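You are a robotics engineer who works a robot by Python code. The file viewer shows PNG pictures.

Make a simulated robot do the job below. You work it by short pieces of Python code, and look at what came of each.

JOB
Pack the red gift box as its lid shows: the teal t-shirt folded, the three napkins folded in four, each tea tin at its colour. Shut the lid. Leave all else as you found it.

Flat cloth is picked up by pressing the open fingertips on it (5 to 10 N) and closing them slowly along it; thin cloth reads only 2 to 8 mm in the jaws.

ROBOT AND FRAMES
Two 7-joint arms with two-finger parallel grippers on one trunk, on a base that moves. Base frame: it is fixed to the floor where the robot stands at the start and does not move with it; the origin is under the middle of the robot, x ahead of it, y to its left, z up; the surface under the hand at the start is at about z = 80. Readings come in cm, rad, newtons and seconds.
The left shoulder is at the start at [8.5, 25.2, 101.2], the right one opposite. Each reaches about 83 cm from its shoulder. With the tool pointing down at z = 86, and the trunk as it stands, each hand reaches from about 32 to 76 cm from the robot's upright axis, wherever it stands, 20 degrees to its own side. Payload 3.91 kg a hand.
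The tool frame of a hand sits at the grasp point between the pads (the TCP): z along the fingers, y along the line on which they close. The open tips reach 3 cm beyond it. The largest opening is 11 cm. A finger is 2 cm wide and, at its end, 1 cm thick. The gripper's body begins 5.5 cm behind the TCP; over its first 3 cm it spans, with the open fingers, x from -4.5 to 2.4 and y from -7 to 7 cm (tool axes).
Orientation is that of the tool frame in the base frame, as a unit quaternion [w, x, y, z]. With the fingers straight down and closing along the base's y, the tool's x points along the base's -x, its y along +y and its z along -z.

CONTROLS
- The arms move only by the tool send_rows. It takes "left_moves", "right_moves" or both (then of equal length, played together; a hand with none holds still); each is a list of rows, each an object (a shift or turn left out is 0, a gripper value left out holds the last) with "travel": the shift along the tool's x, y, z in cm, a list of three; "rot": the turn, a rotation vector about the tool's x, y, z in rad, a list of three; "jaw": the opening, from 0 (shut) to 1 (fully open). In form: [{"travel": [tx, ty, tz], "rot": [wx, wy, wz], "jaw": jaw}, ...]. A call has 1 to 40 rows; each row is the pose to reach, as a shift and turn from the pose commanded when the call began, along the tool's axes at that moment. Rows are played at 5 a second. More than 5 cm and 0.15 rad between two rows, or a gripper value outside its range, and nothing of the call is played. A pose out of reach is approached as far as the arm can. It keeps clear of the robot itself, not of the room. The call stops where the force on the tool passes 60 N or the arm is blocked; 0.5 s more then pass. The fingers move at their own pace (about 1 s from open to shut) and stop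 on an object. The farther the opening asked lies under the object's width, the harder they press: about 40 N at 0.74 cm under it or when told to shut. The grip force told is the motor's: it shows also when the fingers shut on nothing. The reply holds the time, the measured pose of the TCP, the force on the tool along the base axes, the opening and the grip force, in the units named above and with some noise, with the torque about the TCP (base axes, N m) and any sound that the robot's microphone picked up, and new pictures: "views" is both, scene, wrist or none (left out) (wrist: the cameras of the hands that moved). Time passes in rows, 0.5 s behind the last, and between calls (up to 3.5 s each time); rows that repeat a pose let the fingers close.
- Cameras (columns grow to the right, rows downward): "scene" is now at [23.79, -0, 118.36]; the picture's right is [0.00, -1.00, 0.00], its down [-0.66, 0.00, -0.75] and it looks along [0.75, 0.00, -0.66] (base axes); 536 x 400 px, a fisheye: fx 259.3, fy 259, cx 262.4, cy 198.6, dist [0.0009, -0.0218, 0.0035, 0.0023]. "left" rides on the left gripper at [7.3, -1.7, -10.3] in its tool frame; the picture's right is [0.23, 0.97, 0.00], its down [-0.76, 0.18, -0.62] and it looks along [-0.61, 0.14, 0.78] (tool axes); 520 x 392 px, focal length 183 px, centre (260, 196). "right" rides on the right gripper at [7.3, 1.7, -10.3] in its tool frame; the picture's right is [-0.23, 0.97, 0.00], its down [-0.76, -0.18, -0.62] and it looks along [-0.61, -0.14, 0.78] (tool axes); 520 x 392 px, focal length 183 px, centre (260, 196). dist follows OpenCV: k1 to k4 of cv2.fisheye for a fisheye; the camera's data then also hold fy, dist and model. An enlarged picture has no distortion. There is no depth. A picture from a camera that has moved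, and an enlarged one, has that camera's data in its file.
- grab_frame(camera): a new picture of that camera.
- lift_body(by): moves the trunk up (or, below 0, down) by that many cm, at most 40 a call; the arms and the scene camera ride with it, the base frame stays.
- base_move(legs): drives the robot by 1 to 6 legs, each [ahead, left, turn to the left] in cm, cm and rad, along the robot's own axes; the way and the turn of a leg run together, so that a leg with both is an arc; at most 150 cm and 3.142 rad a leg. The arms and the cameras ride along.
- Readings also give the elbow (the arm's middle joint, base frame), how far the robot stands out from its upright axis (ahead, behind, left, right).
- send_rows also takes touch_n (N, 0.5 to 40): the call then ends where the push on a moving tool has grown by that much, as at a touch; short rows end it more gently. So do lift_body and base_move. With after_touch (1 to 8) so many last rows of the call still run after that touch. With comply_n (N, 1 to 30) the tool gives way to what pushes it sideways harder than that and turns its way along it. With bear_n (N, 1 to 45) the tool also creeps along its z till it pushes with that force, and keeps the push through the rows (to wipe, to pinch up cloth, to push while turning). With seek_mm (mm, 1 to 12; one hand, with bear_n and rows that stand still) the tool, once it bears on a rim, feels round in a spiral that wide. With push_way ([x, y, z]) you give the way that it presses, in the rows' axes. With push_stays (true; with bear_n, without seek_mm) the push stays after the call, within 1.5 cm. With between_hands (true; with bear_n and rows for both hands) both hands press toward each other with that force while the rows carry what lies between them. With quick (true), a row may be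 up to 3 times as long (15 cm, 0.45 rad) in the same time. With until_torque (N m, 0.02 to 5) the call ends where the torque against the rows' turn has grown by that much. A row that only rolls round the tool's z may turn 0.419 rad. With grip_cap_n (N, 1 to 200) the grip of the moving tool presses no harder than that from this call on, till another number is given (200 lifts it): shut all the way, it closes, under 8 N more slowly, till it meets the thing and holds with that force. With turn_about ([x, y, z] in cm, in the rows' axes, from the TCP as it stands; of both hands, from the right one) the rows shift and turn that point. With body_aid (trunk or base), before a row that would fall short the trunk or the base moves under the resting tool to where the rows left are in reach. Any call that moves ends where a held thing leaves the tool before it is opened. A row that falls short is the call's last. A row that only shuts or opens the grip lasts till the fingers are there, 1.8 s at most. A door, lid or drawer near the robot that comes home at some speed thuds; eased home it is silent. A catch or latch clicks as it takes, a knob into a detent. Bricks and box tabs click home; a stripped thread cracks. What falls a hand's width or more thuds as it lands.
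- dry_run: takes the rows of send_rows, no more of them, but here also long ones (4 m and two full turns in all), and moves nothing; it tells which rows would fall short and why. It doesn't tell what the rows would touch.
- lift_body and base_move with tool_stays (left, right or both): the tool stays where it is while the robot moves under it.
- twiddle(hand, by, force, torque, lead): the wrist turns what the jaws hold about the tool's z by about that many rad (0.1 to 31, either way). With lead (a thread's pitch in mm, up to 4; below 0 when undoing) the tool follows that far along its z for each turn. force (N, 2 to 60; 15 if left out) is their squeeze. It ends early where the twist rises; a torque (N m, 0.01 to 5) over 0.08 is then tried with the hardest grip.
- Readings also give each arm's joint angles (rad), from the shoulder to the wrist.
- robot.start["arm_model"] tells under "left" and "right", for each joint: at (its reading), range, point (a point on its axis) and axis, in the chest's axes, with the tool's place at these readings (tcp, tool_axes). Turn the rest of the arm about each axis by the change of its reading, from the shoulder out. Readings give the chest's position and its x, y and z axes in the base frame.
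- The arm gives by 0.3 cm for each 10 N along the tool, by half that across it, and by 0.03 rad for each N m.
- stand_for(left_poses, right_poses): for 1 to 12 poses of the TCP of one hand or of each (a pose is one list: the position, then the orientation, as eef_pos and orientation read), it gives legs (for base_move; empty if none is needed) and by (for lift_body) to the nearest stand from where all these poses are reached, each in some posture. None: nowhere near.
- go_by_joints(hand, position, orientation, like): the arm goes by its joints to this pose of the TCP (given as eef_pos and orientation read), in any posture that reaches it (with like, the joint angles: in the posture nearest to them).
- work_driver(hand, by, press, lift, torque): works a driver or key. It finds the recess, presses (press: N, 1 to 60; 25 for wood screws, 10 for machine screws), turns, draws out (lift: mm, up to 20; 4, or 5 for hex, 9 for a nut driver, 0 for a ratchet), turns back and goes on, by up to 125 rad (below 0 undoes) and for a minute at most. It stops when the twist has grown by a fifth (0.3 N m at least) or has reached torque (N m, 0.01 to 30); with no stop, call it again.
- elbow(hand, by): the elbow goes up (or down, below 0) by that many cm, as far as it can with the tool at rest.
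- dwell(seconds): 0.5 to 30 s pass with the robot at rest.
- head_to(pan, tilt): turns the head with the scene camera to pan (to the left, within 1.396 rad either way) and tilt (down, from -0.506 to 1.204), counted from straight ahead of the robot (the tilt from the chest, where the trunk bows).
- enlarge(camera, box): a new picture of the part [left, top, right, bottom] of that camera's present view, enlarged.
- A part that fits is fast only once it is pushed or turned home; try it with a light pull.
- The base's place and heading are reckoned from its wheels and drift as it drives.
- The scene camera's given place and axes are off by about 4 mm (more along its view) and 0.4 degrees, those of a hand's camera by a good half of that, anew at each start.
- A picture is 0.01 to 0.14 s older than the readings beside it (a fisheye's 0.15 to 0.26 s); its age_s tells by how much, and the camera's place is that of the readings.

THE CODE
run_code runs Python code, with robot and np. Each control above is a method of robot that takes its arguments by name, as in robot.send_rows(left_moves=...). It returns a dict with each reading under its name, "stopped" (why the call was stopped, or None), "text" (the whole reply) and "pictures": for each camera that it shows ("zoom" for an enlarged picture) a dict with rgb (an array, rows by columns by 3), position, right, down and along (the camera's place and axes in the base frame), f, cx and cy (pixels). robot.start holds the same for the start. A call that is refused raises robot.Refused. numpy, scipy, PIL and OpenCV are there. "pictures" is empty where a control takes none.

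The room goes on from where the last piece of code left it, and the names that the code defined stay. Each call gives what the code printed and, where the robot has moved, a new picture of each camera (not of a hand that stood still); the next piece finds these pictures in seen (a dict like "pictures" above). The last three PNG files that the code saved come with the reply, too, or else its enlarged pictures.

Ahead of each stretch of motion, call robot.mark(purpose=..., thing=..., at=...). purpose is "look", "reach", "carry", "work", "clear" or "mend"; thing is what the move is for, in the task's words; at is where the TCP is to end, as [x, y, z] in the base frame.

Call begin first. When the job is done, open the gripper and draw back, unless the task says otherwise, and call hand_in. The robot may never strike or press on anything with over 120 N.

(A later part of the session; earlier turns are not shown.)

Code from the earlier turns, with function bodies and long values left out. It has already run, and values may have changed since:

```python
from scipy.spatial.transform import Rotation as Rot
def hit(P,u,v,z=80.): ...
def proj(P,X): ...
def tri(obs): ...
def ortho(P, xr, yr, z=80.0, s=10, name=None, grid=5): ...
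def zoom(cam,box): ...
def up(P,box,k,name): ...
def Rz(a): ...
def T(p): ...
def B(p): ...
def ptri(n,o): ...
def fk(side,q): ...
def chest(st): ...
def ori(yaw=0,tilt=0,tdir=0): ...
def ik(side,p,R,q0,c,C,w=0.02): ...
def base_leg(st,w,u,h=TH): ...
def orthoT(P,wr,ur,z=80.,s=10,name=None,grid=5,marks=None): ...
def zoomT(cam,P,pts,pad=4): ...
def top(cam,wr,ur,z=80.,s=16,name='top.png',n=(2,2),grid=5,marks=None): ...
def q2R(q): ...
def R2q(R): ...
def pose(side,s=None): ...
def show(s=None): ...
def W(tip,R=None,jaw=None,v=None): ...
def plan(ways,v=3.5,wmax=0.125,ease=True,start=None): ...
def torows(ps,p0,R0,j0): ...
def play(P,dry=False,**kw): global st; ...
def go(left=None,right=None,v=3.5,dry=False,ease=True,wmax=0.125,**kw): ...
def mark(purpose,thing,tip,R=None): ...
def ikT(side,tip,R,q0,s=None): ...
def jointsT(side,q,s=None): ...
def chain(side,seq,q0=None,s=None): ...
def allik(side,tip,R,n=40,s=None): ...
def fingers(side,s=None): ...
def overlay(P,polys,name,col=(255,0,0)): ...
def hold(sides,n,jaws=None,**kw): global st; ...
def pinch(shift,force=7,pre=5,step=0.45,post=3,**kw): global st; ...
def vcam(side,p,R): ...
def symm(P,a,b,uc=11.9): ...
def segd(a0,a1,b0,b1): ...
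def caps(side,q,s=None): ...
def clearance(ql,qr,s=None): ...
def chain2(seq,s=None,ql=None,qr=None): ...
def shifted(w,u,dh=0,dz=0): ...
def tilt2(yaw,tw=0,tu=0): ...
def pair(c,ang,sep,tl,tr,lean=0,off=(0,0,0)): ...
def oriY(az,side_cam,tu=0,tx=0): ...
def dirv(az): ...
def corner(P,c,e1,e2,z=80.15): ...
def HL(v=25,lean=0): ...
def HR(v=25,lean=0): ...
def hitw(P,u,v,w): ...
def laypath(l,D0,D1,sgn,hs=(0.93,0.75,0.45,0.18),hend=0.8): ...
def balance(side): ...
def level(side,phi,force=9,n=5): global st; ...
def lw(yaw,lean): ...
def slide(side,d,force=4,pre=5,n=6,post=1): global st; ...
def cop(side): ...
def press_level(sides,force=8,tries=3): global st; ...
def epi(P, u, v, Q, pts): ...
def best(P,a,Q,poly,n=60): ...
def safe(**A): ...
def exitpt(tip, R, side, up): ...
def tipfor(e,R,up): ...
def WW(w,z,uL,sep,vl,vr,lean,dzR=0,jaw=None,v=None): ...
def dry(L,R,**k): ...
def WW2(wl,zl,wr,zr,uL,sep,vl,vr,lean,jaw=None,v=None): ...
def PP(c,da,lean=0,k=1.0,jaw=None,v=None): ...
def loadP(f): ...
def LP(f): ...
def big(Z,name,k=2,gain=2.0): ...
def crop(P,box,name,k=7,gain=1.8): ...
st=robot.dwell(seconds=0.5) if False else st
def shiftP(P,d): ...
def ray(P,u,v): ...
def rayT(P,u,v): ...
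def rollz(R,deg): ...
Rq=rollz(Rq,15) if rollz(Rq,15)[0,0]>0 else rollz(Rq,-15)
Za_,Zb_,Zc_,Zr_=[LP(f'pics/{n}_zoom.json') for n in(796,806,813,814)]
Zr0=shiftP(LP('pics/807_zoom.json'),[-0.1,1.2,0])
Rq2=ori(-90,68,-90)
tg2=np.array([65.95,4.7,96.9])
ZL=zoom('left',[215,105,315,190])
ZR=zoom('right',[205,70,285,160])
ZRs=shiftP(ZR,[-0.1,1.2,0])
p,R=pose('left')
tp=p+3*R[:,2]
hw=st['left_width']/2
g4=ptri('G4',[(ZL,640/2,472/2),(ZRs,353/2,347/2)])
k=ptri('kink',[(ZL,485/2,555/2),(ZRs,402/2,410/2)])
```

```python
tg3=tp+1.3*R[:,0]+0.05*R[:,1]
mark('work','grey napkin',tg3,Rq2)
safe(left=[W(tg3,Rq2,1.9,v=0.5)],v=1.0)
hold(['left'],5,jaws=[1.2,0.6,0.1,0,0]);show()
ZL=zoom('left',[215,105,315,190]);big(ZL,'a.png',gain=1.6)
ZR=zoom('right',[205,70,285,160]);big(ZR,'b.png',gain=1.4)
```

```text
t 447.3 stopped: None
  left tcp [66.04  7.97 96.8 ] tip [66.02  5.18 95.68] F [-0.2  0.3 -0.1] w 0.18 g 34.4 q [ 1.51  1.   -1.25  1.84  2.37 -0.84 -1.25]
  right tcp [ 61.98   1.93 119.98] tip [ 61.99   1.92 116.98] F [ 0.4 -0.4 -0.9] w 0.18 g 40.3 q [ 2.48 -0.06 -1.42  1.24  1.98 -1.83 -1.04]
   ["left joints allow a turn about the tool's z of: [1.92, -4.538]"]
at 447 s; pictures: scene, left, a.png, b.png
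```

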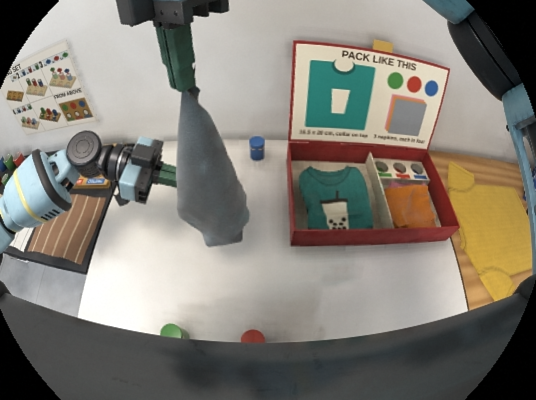

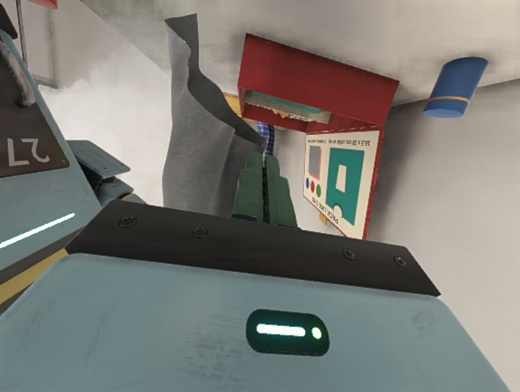

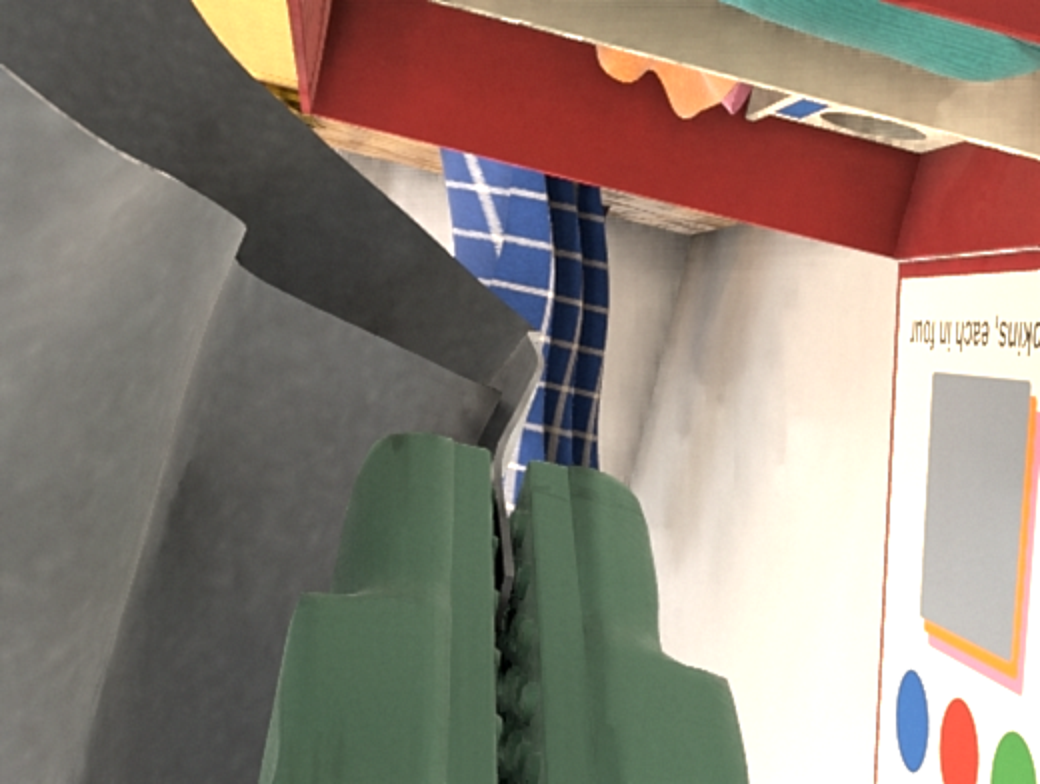

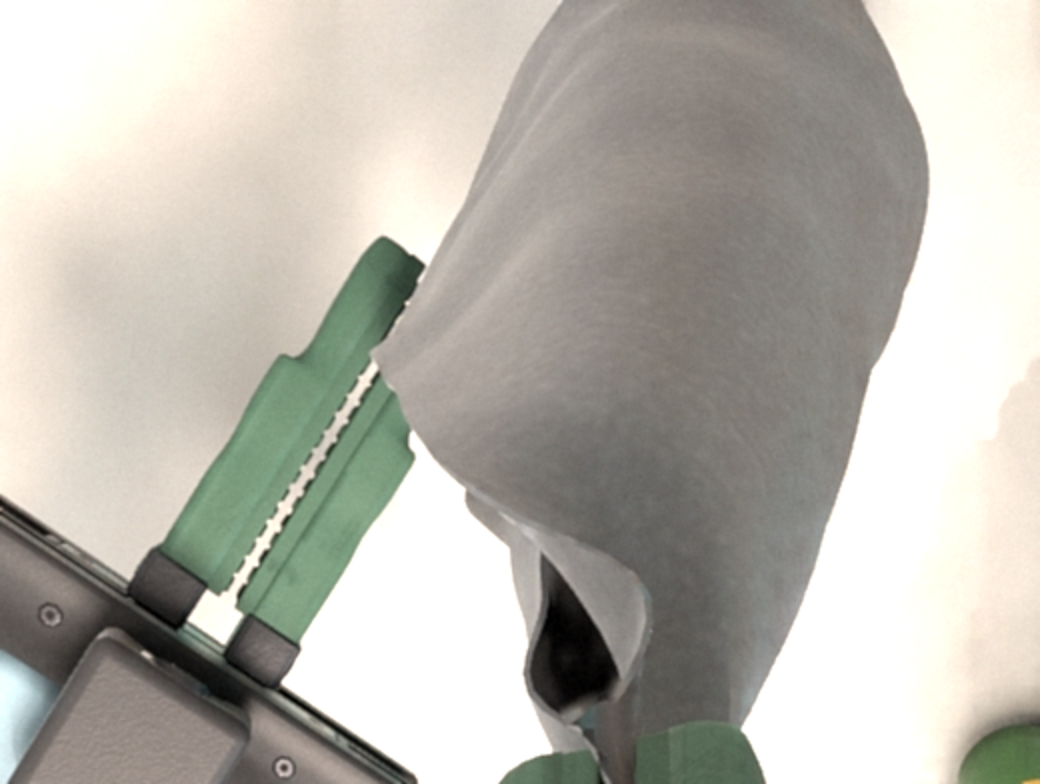

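```python
def SP(pin,th,azd,yaw,vl,tr=0,dist=20.0,lean=0):
    RL=HL(vl,lean);RR=Rot.from_rotvec([np.radians(tr),0,0]).as_matrix()@ori(yaw)
    e=np.array(pin)+[-0.1,1.2,0]+dist*(np.sin(np.radians(th))*dirv(azd)+np.array([0,0,-np.cos(np.radians(th))]))
    return W(tipfor(e,RL,1.9),RL),W(pin,RR)
print(dirv(90),(Rot.from_rotvec([np.radians(20),0,0]).as_matrix()@ori(0))[:,2])
for ymax,tr in[(235,0),(245,0),(245,20),(255,20),(265,20),(270,30)]:
    seq=[SP([62,1.9,116.6],17,45,170,68),SP([62,1,116],24,60,205,62,tr*0.3),SP([62,0,114.5],40,80,ymax-10,50,tr*0.6),SP([62,-1,112],65,88,ymax,28,tr),SP([62,-2,109],91,90,ymax,6,tr)]
    print(ymax,tr,dry([s[0] for s in seq],[s[1] for s in seq],v=2.5))
```

```text
[0. 1. 0.] [ 0.    0.34 -0.94]
235 0 (20, ['every row is in reach'])
245 0 (22, ['every row is in reach'])
245 20 (22, ['every row is in reach'])
255 20 (23, ['every row is in reach'])
265 20 (25, [['right hand would fall short: row 21, 22, 23, 24, 25 (row 21: joint 7 at its end (1 is at the shoulder); short by 1.1 cm and 0.07 rad']])
270 30 (26, [['right hand would fall short: row 20, 21, 22, 23, 24, 25, 26 (row 20: joint 7 at its end (1 is at the shoulder); short by 0.7 cm and 0.07 rad']])
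at 447 s; pictures: scene
```

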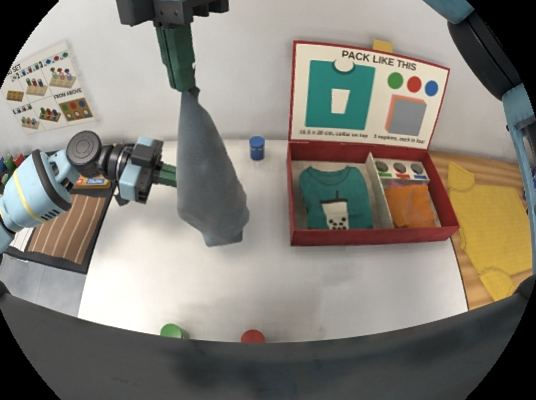

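```python
ymax,tr=252,20
seq=[SP([62,1.9,116.8],17,45,175,68),SP([62,1,116.5],24,60,210,62,tr*0.3),SP([62,0,115.5],40,80,ymax-10,50,tr*0.6),SP([62,-1,113],65,88,ymax,28,tr),SP([62,-2,109.5],89,90,ymax,6,tr)]
mark('work','grey napkin',seq[-1][0]['tip'],seq[-1][0]['R'])
safe(left=[s[0] for s in seq],right=[s[1] for s in seq],v=2.2,wmax=0.11);show()
ZS=zoom('scene',[60,90,270,270]);big(ZS,'c.png',gain=1.3)
```

```text
t 453.0 stopped: None
  left tcp [ 61.76  20.29 110.14] tip [ 61.77  19.99 107.16] F [-0.1  0.4 -0.1] w 0.18 g 34.0 q [ 2.18  1.01 -1.32  1.99  1.87 -1.79 -0.54]
  right tcp [ 61.88  -2.95 112.3 ] tip [ 61.87  -1.93 109.48] F [ 0.3 -0.3 -0.8] w 0.18 g 40.5 q [ 2.09  0.27 -1.19  1.74  1.74 -1.6  -2.87]
   ["left joints allow a turn about the tool's z of: [2.443, -3.491]", "right joints allow a turn about the tool's z of: [6.283, 0.0]"]
at 453 s; pictures: scene, right, left, c.png
```

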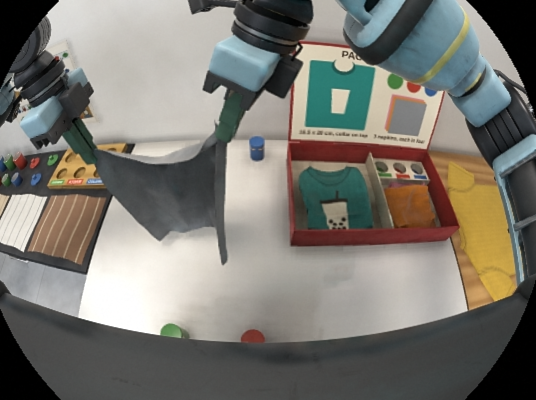

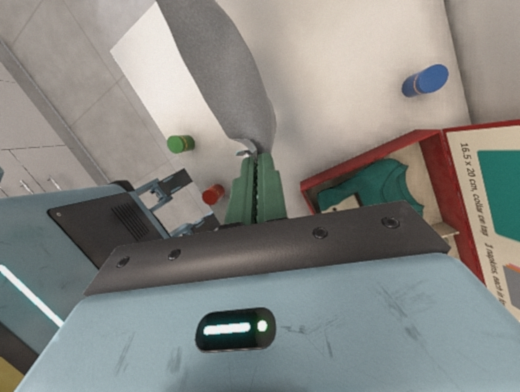

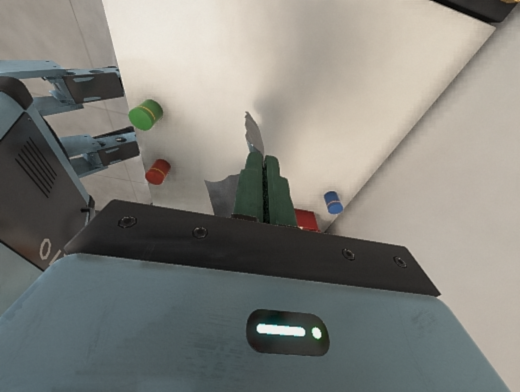

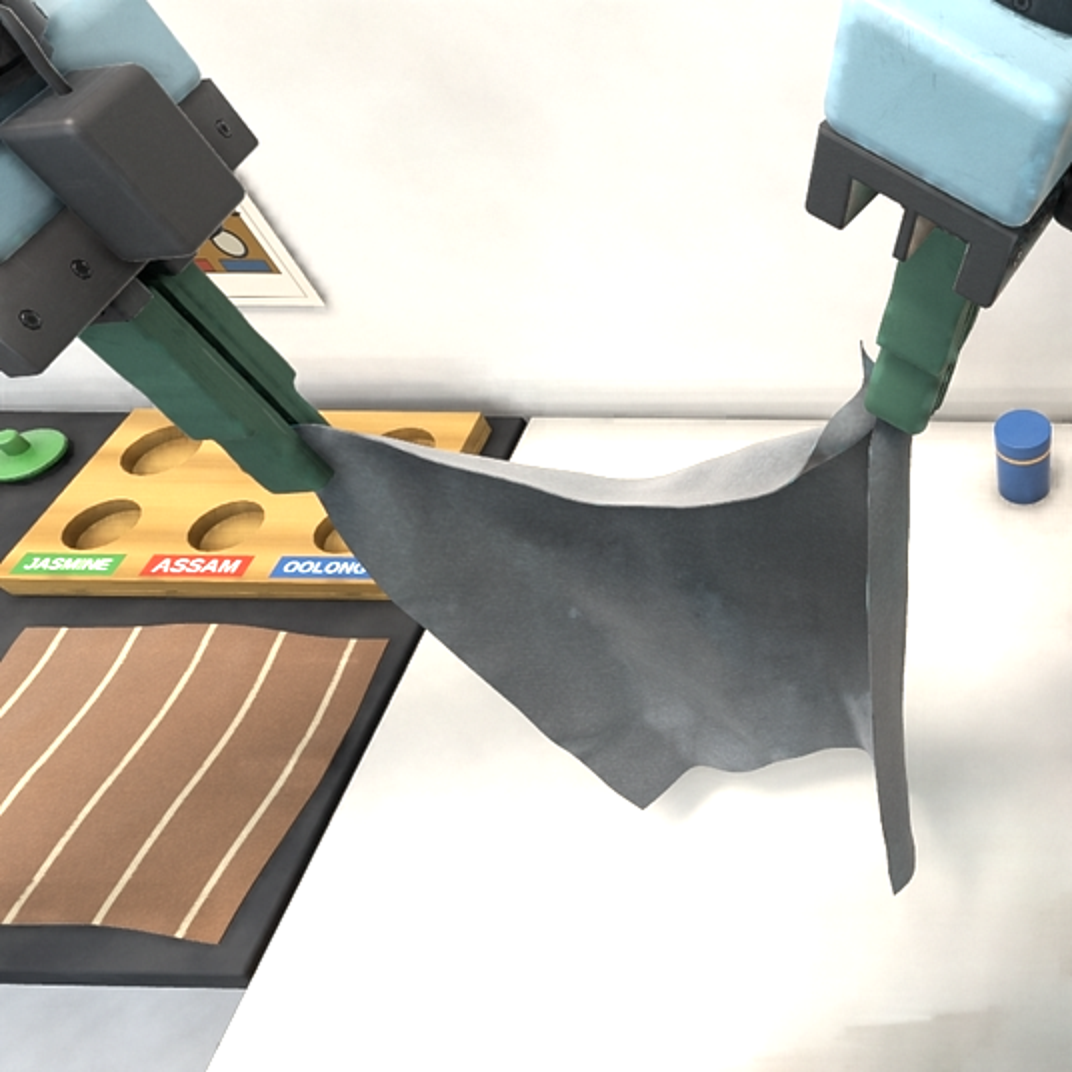

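```python
PL=robot.grab_frame(camera='left')['pictures']['left']
ZL=zoom('left',[190,100,290,220]);big(ZL,'a.png',gain=1.5)
ZS=zoom('scene',[60,90,270,270])
g3=ptri('G3',[(ZS,643/2,808/2),(PL,247,111)]);g2=ptri('G2',[(ZS,897/2,894/2),(PL,205,180)])
def SQ(pin,azd,zl,yaw,tr,dist=20.5,vl=6,lean=0):
    # left hand at azimuth azd from the pinch; lean>0: left fingers point to the right of the line pinch->left
    RL=Rz(np.radians(azd-90))@HL(vl,lean);RR=Rot.from_rotvec([np.radians(tr),0,0]).as_matrix()@ori(yaw)
    dz=zl-pin[2];e=np.array(pin)+[0.3,1.2,0]+np.sqrt(dist**2-dz**2)*dirv(azd)+[0,0,dz]
    return W(tipfor(e,RL,1.9),RL),W(pin,RR)
for w0,yaw,tr in[(53,250,20),(54,255,20),(55,260,20),(54,265,20)]:
    seq=[SQ([59,-1.5,108.5],62,109,252,20,20.3),SQ([56,-1,107.5],32,109,252,tr),SQ([w0,-1,106.5],0,108.5,yaw,tr)]
    print(w0,yaw,tr,dry([s[0] for s in seq],[s[1] for s in seq],v=2.5))
```

```text
G3 [59.6 15.6 83.7] [[0.9, -1.3], [-0.6, -0.7]]
G2 [53.2  0.5 88.2] [[0.9, -1.7], [-0.6, -0.5]]
53 250 20 (15, ['every row is in reach'])
54 255 20 (15, ['every row is in reach'])
55 260 20 (15, ['every row is in reach'])
54 265 20 (15, ['every row is in reach'])
at 455 s; pictures: scene, a.png
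```

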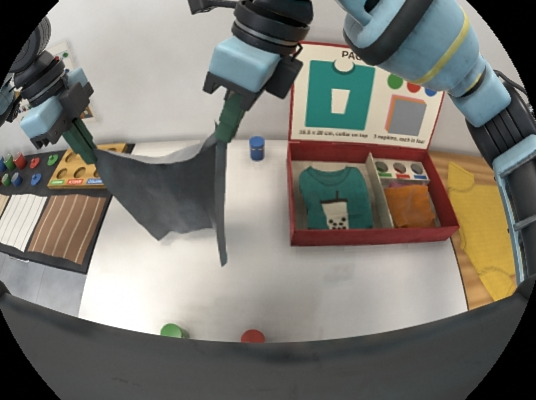

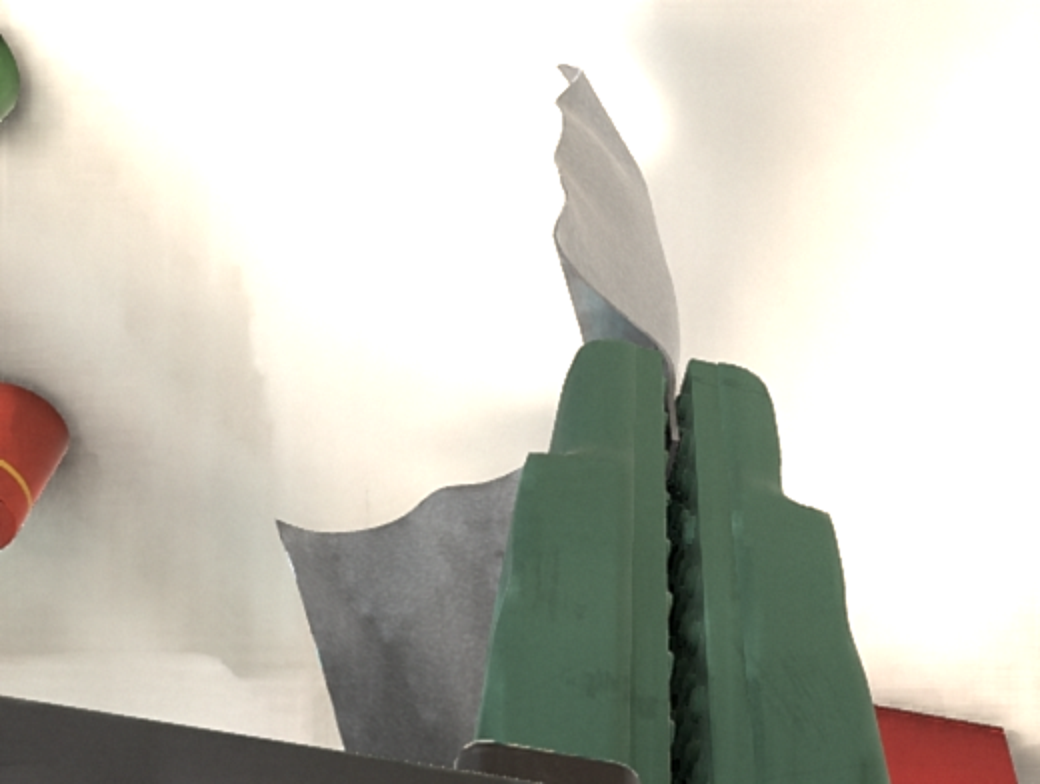

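```python
seq=[SQ([59.5,-1.5,108.5],62,109,254,20,20.3),SQ([56.5,-1,107.3],32,109,258,20),SQ([54.5,-1,106.3],0,108.5,262,20)]
mark('work','grey napkin',seq[-1][0]['tip'],seq[-1][0]['R'])
safe(left=[s[0] for s in seq],right=[s[1] for s in seq],v=2.2,wmax=0.1);show()
ZS=zoom('scene',[160,110,340,330]);big(ZS,'c.png',gain=1.3)
```

```text
t 459.0 stopped: None
  left tcp [ 76.33   0.22 109.55] tip [ 76.01   0.22 106.57] F [-0.3  0.4  0.3] w 0.18 g 34.2 q [ 2.2   0.16 -1.44  1.04  1.74 -1.86 -2.23]
  right tcp [ 54.63  -2.03 109.1 ] tip [ 54.63  -0.99 106.29] F [ 0.2 -0.3 -0.9] w 0.18 g 40.0 q [ 2.05  0.27 -1.22  2.01  1.68 -1.54 -2.8 ]
   ["left joints allow a turn about the tool's z of: [0.698, -5.585]", "right joints allow a turn about the tool's z of: [6.283, -0.175]"]
at 459 s; pictures: scene, right, left, c.png
```

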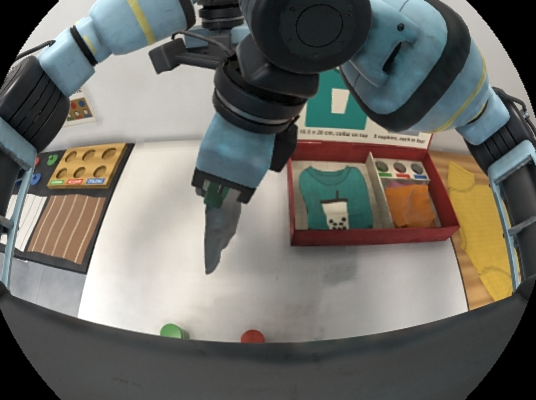

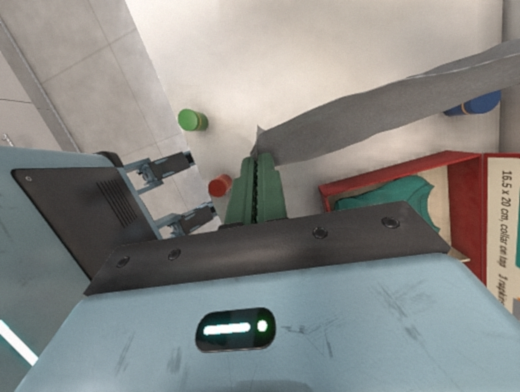

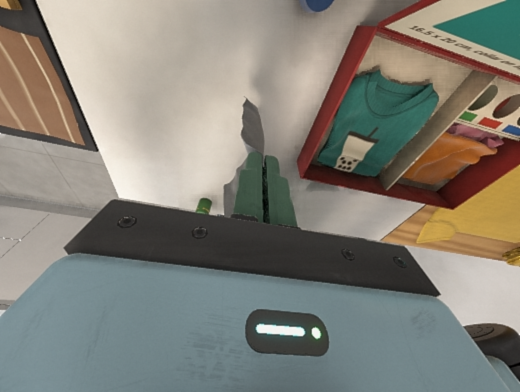

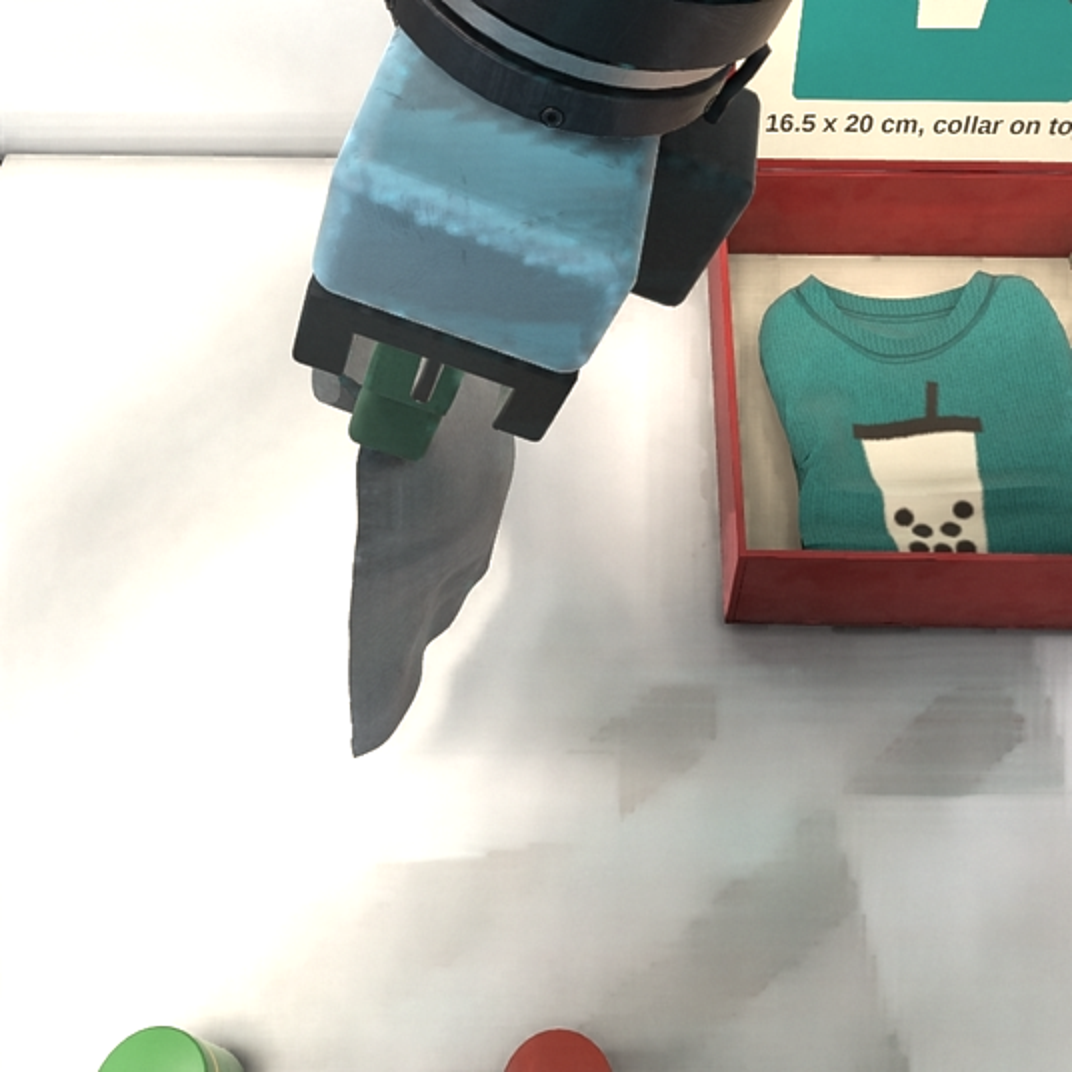

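```python
ZL=zoom('left',[200,85,300,225]);big(ZL,'a.png',gain=1.5)
ZR=zoom('right',[220,20,520,200]);big(ZR,'b.png',gain=1.5)
ZS=zoom('scene',[160,110,340,330])
```

```text
at 460 s; pictures: a.png, b.png
```

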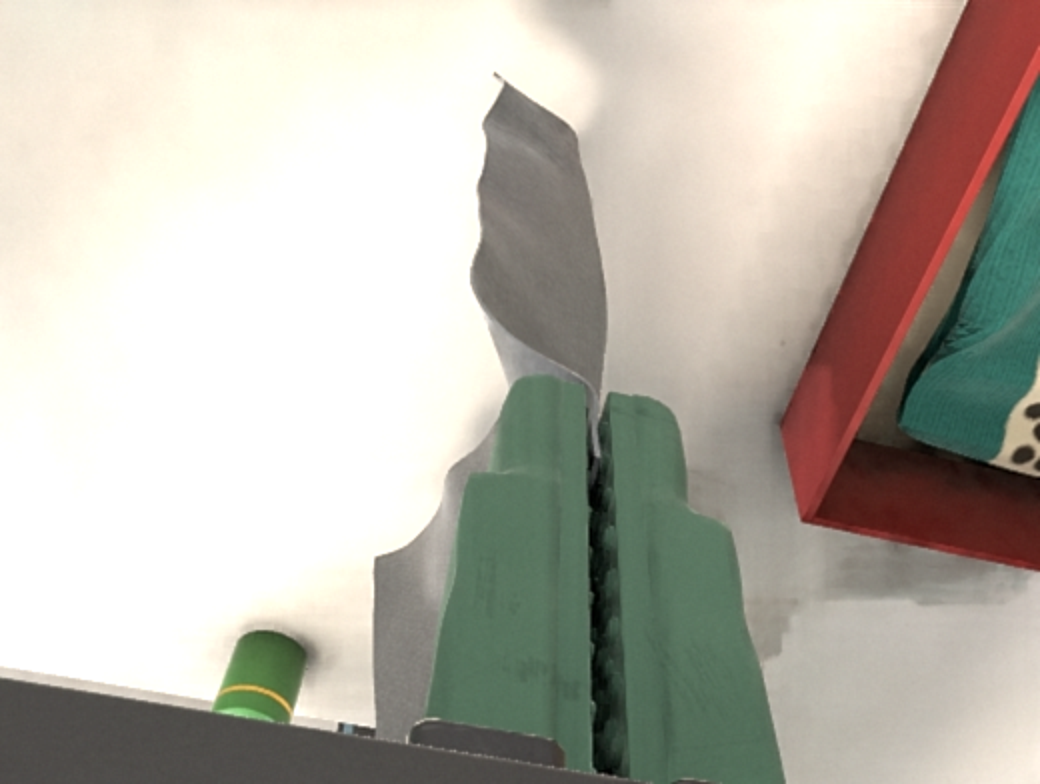

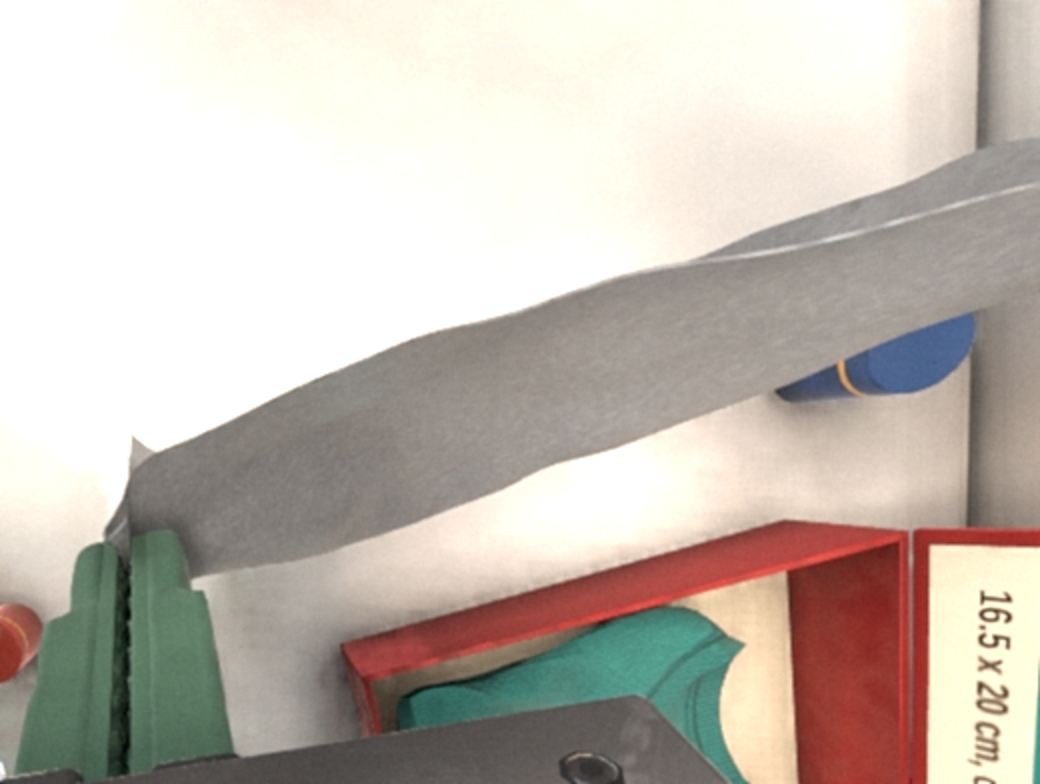

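```python
g2=ptri('G2',[(ZS,355/2,757/2),(ZL,375/2,557/2)])
o,d=rayT(ZL,496/2,74/2);print('G3',o+d*(83.2-o[2])/d[2])
def SR(uL,zL,uR,zR,w0=54.5,yaw=262,tr=20,leanL=0,dist=20.6,jaw=None,v=None):
    # left: top-edge exit point; right: fingertip. leanL>0: left fingers point toward -u
    RL=Rz(np.radians(-90))@HL(6,leanL);RR=Rot.from_rotvec([np.radians(tr),0,0]).as_matrix()@ori(yaw)
    du=uL-(uR+1.2);dz=zL-zR;e=np.array([w0+0.3+np.sqrt(dist**2-du**2-dz**2),uL,zL])
    return W(tipfor(e,RL,1.9),RL,jaw,v),W([w0,uR,zR],RR,jaw,v)
print(SR(0,100,0,98,leanL=20)[0]['R'][:,2])
for u0,trE,yawE in[(11,0,255),(11,10,260),(10,0,260),(9,-10,260)]:
    seq=[SR(u0+1.2,107,u0,105),SR(u0-2,104,u0-3.2,102,leanL=-10),SR(u0-12.5,92.3,u0-13.7,90.3,leanL=-5),SR(u0-6,88.5,u0-8,86.5,leanL=15,tr=(20+trE)/2,yaw=yawE),SR(u0+0.5,82,u0-2.2,80.8,leanL=32,tr=trE,yaw=yawE)]
    print(u0,trE,yawE,dry([s[0] for s in seq],[s[1] for s in seq],v=3.0))
```

```text
G2 [52.5  4.5 83.9] [[-1.5, 0.0], [1.5, -0.0]]
G3 [73.54  2.84 83.2 ]
[-0.1  -0.34 -0.93]
11 0 255 (19, ['every row is in reach'])
11 10 260 (19, ['every row is in reach'])
10 0 260 (19, ['every row is in reach'])
9 -10 260 (18, ['every row is in reach'])
at 460 s; pictures: scene
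```

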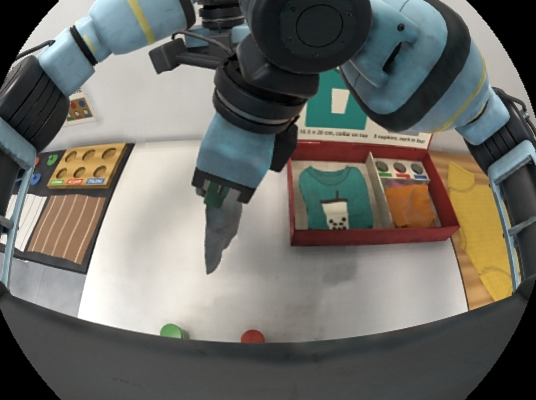

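```python
u0=11
seq=[SR(u0-3,108.3,u0-4.2,106),SR(u0+1.2,107.3,u0,105,v=1.6),SR(u0-0.6,105.2,u0-1.8,102.9,leanL=-6,v=1.6),SR(u0-4,102.4,u0-5.2,100.1,leanL=-12),SR(u0-9.5,97.4,u0-10.7,95.1,leanL=-12),SR(u0-15,92.6,u0-16.2,90.3,leanL=-5)]
mark('work','grey napkin',seq[-1][0]['tip'],seq[-1][0]['R'])
safe(left=[s[0] for s in seq],right=[s[1] for s in seq],v=2.0,wmax=0.1);show()
Ps=top('scene',(46,82),(-10,22),s=20,grid=2)
```

```text
t 464.2 stopped: None
  left tcp [76.41 -4.1  93.55] tip [76.11 -3.85 90.58] F [-0.3  0.5  0.1] w 0.18 g 34.6 q [ 2.    0.04 -1.64  0.99  1.63 -1.63 -2.19]
  right tcp [54.4  -6.25 93.19] tip [54.4  -5.22 90.37] F [ 0.3 -0.5 -0.7] w 0.18 g 40.1 q [ 1.8   0.46 -1.49  2.17  1.36 -1.32 -2.86]
   ["left joints allow a turn about the tool's z of: [0.698, -5.236]", "right joints allow a turn about the tool's z of: [6.109, -0.175]"]
at 464 s; pictures: scene, right, left, top.png
```

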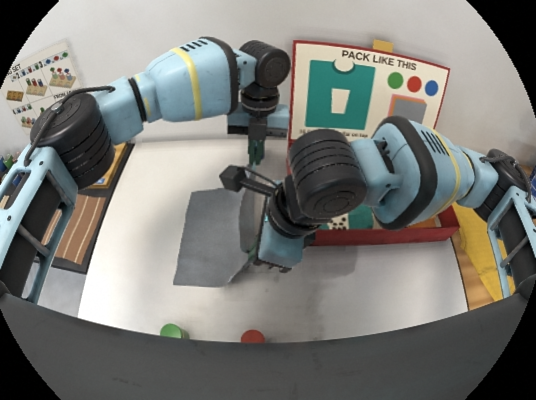

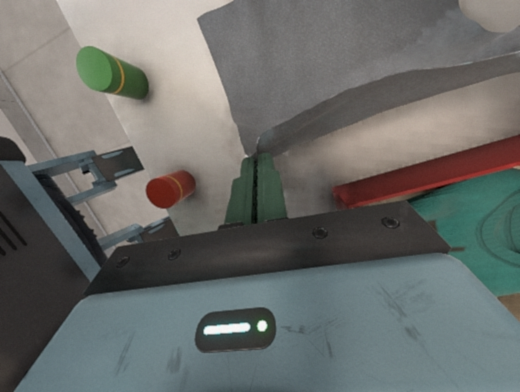

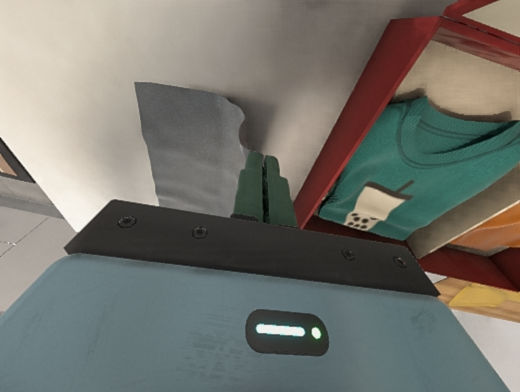

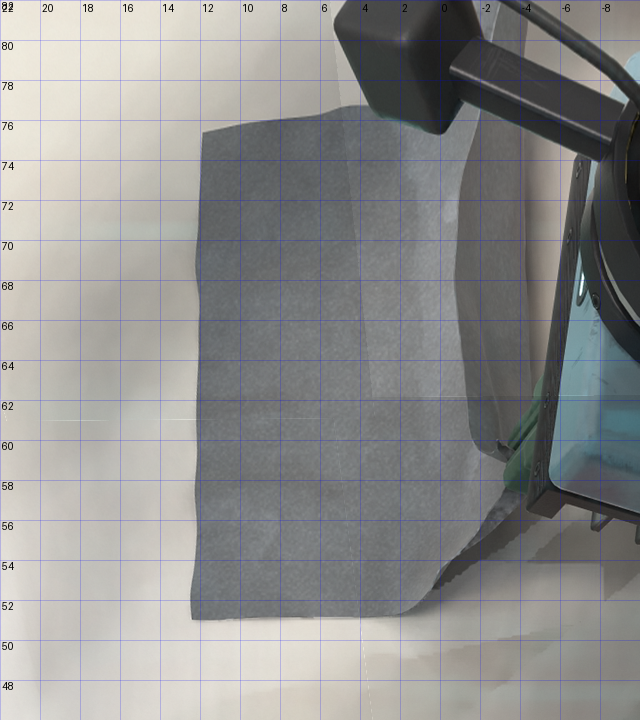

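```python
PsL=top('left',(66,82),(-8,16),z=80.1,s=30,grid=2,name='a.png',n=(1,1))
PsR=top('right',(46,62),(-8,16),z=80.1,s=30,grid=2,name='b.png',n=(1,1))
ZL=zoom('left',[180,70,290,190]);big(ZL,'c.png',gain=1.5)
```

```text
at 464 s; pictures: a.png, b.png, c.png
```

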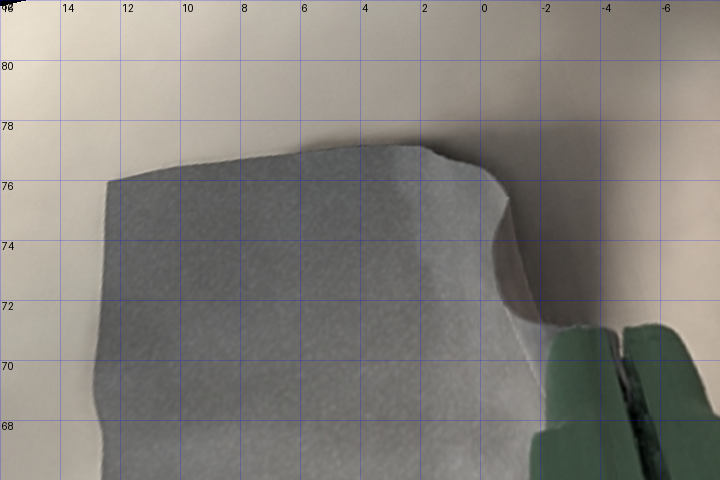

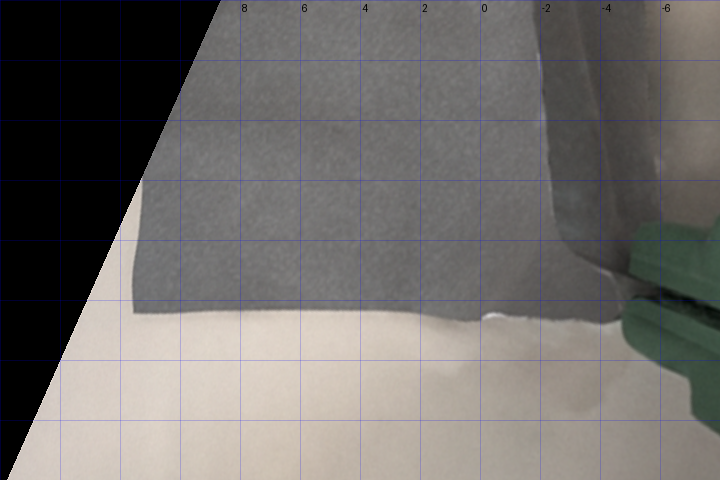

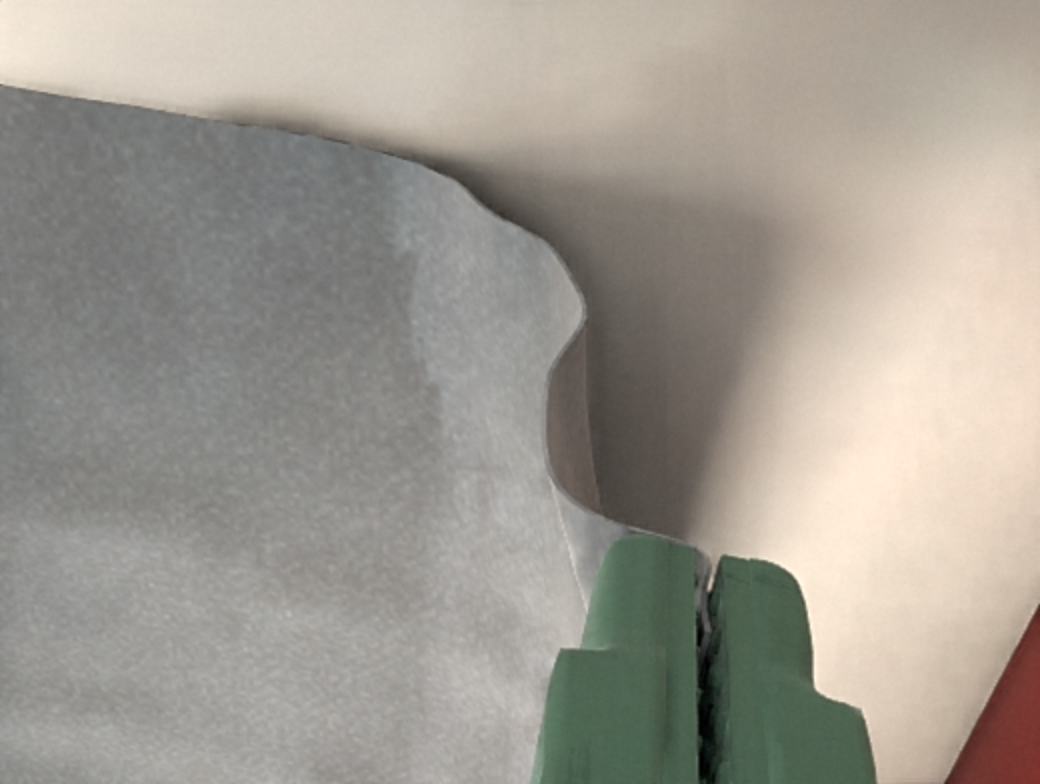

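```python
seq=[SR(-2.6,91.7,-3.8,89.5,w0=54.2,leanL=-2),SR(0.8,91.3,-0.4,89.1,w0=53.9,leanL=4,tr=16),SR(5.4,89.0,3.7,87.1,w0=53.7,leanL=15,tr=10,yaw=264),SR(9.2,85.6,6.9,84.1,w0=53.6,leanL=26,tr=3,yaw=266)]
mark('work','grey napkin',seq[-1][0]['tip'],seq[-1][0]['R'])
safe(left=[s[0] for s in seq],right=[s[1] for s in seq],v=1.7,wmax=0.1);show()
PsL=top('left',(66,82),(-6,18),z=80.2,s=30,grid=2,name='a.png',n=(1,1))
PsR=top('right',(46,62),(-6,18),z=80.2,s=30,grid=2,name='b.png',n=(1,1))
Ps=top('scene',(46,82),(-10,22),s=20,grid=2)
```

```text
t 466.9 stopped: None
  left tcp [75.62  9.6  86.58] tip [75.3   8.31 83.89] F [-0.   0.1  0.2] w 0.18 g 34.7 q [ 1.73  0.6  -1.44  1.32  1.78 -1.29 -2.55]
  right tcp [53.66  6.71 87.  ] tip [53.68  6.87 84.  ] F [ 0.2 -0.6 -0.5] w 0.18 g 40.4 q [ 1.82 -0.11 -1.66  1.65  1.35 -1.47 -2.86]
   ["left joints allow a turn about the tool's z of: [0.349, -5.934]", "right joints allow a turn about the tool's z of: [6.109, -0.175]"]
at 467 s; pictures: scene, right, left, a.png, b.png, top.png
```

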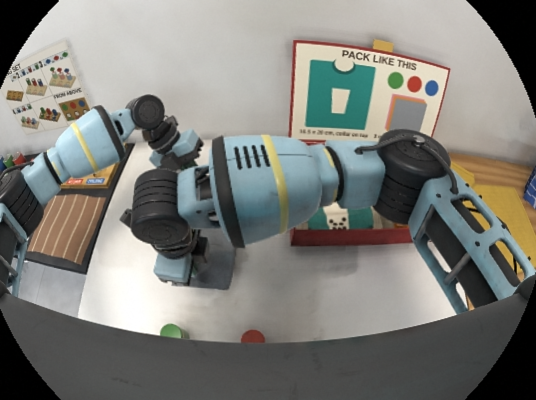

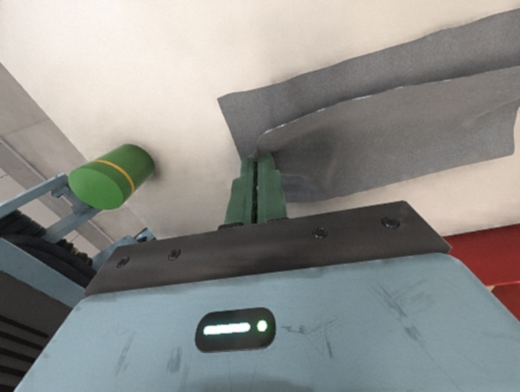

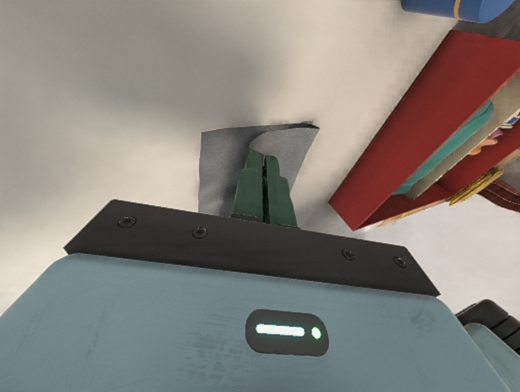

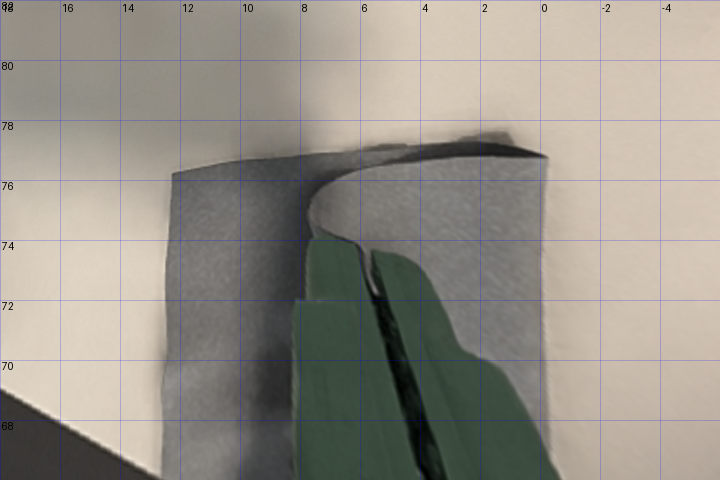

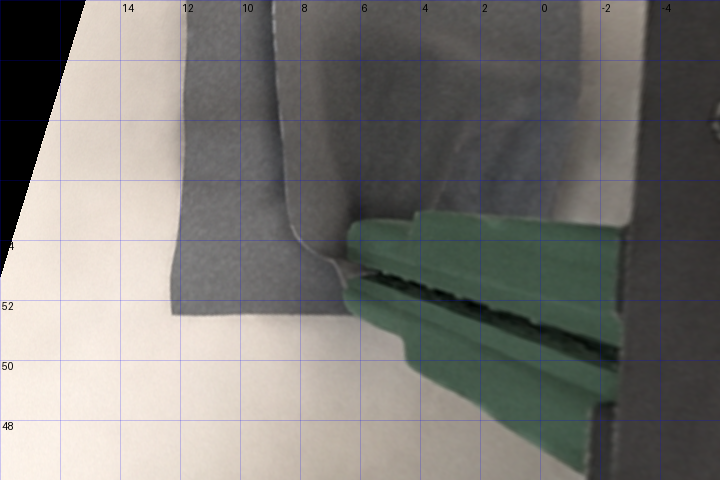

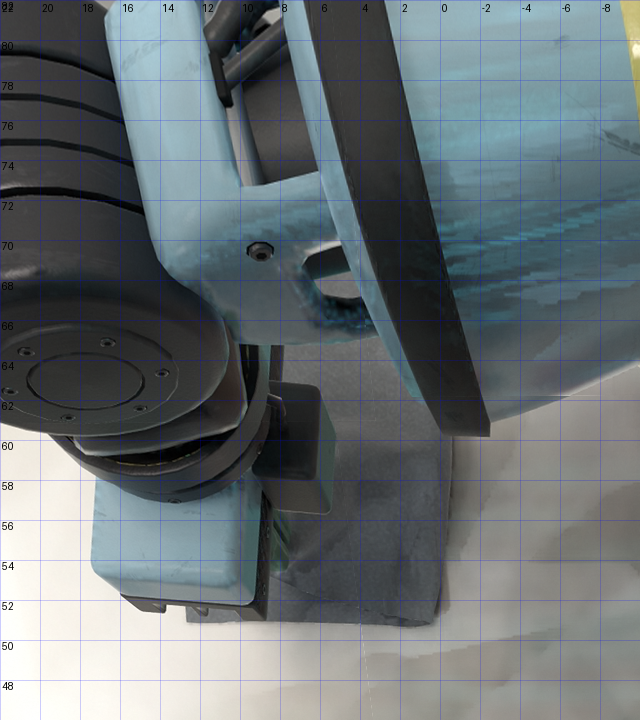

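```python
RLf=Rz(np.radians(-90))@HL(6,34);RRf=ori(266)
aL=np.array([75.25,10.6,81.0]);bR=np.array([53.55,10.15,80.6])
L=[W([75.25,9.9,82.1],RLf),W(aL,RLf,v=0.8)];Rr=[W([53.55,9.1,82],RRf),W(bR,RRf,v=0.8)]
mark('work','grey napkin',aL,RLf)
safe(left=L,right=Rr,v=1.4,wmax=0.1);show()
ZL=zoom('left',[200,90,380,225]);big(ZL,'a.png',gain=1.4);ZR=zoom('right',[180,70,400,235]);big(ZR,'b.png',gain=1.4)
```

```text
t 468.6 stopped: None
  left tcp [75.5  12.28 83.43] tip [75.2  10.62 80.95] F [-0.1  0.1  0. ] w 0.18 g 34.3 q [ 1.61  0.66 -1.36  1.25  1.87 -1.23 -2.74]
  right tcp [53.53 10.18 83.62] tip [53.52 10.18 80.62] F [ 0.2 -0.3  0.1] w 0.18 g 39.4 q [ 1.77 -0.25 -1.71  1.44  1.34 -1.46 -2.92]
   ["left joints allow a turn about the tool's z of: [0.175, -6.109]", "right joints allow a turn about the tool's z of: [5.061, 0.0]"]
at 469 s; pictures: scene, right, left, a.png, b.png
```

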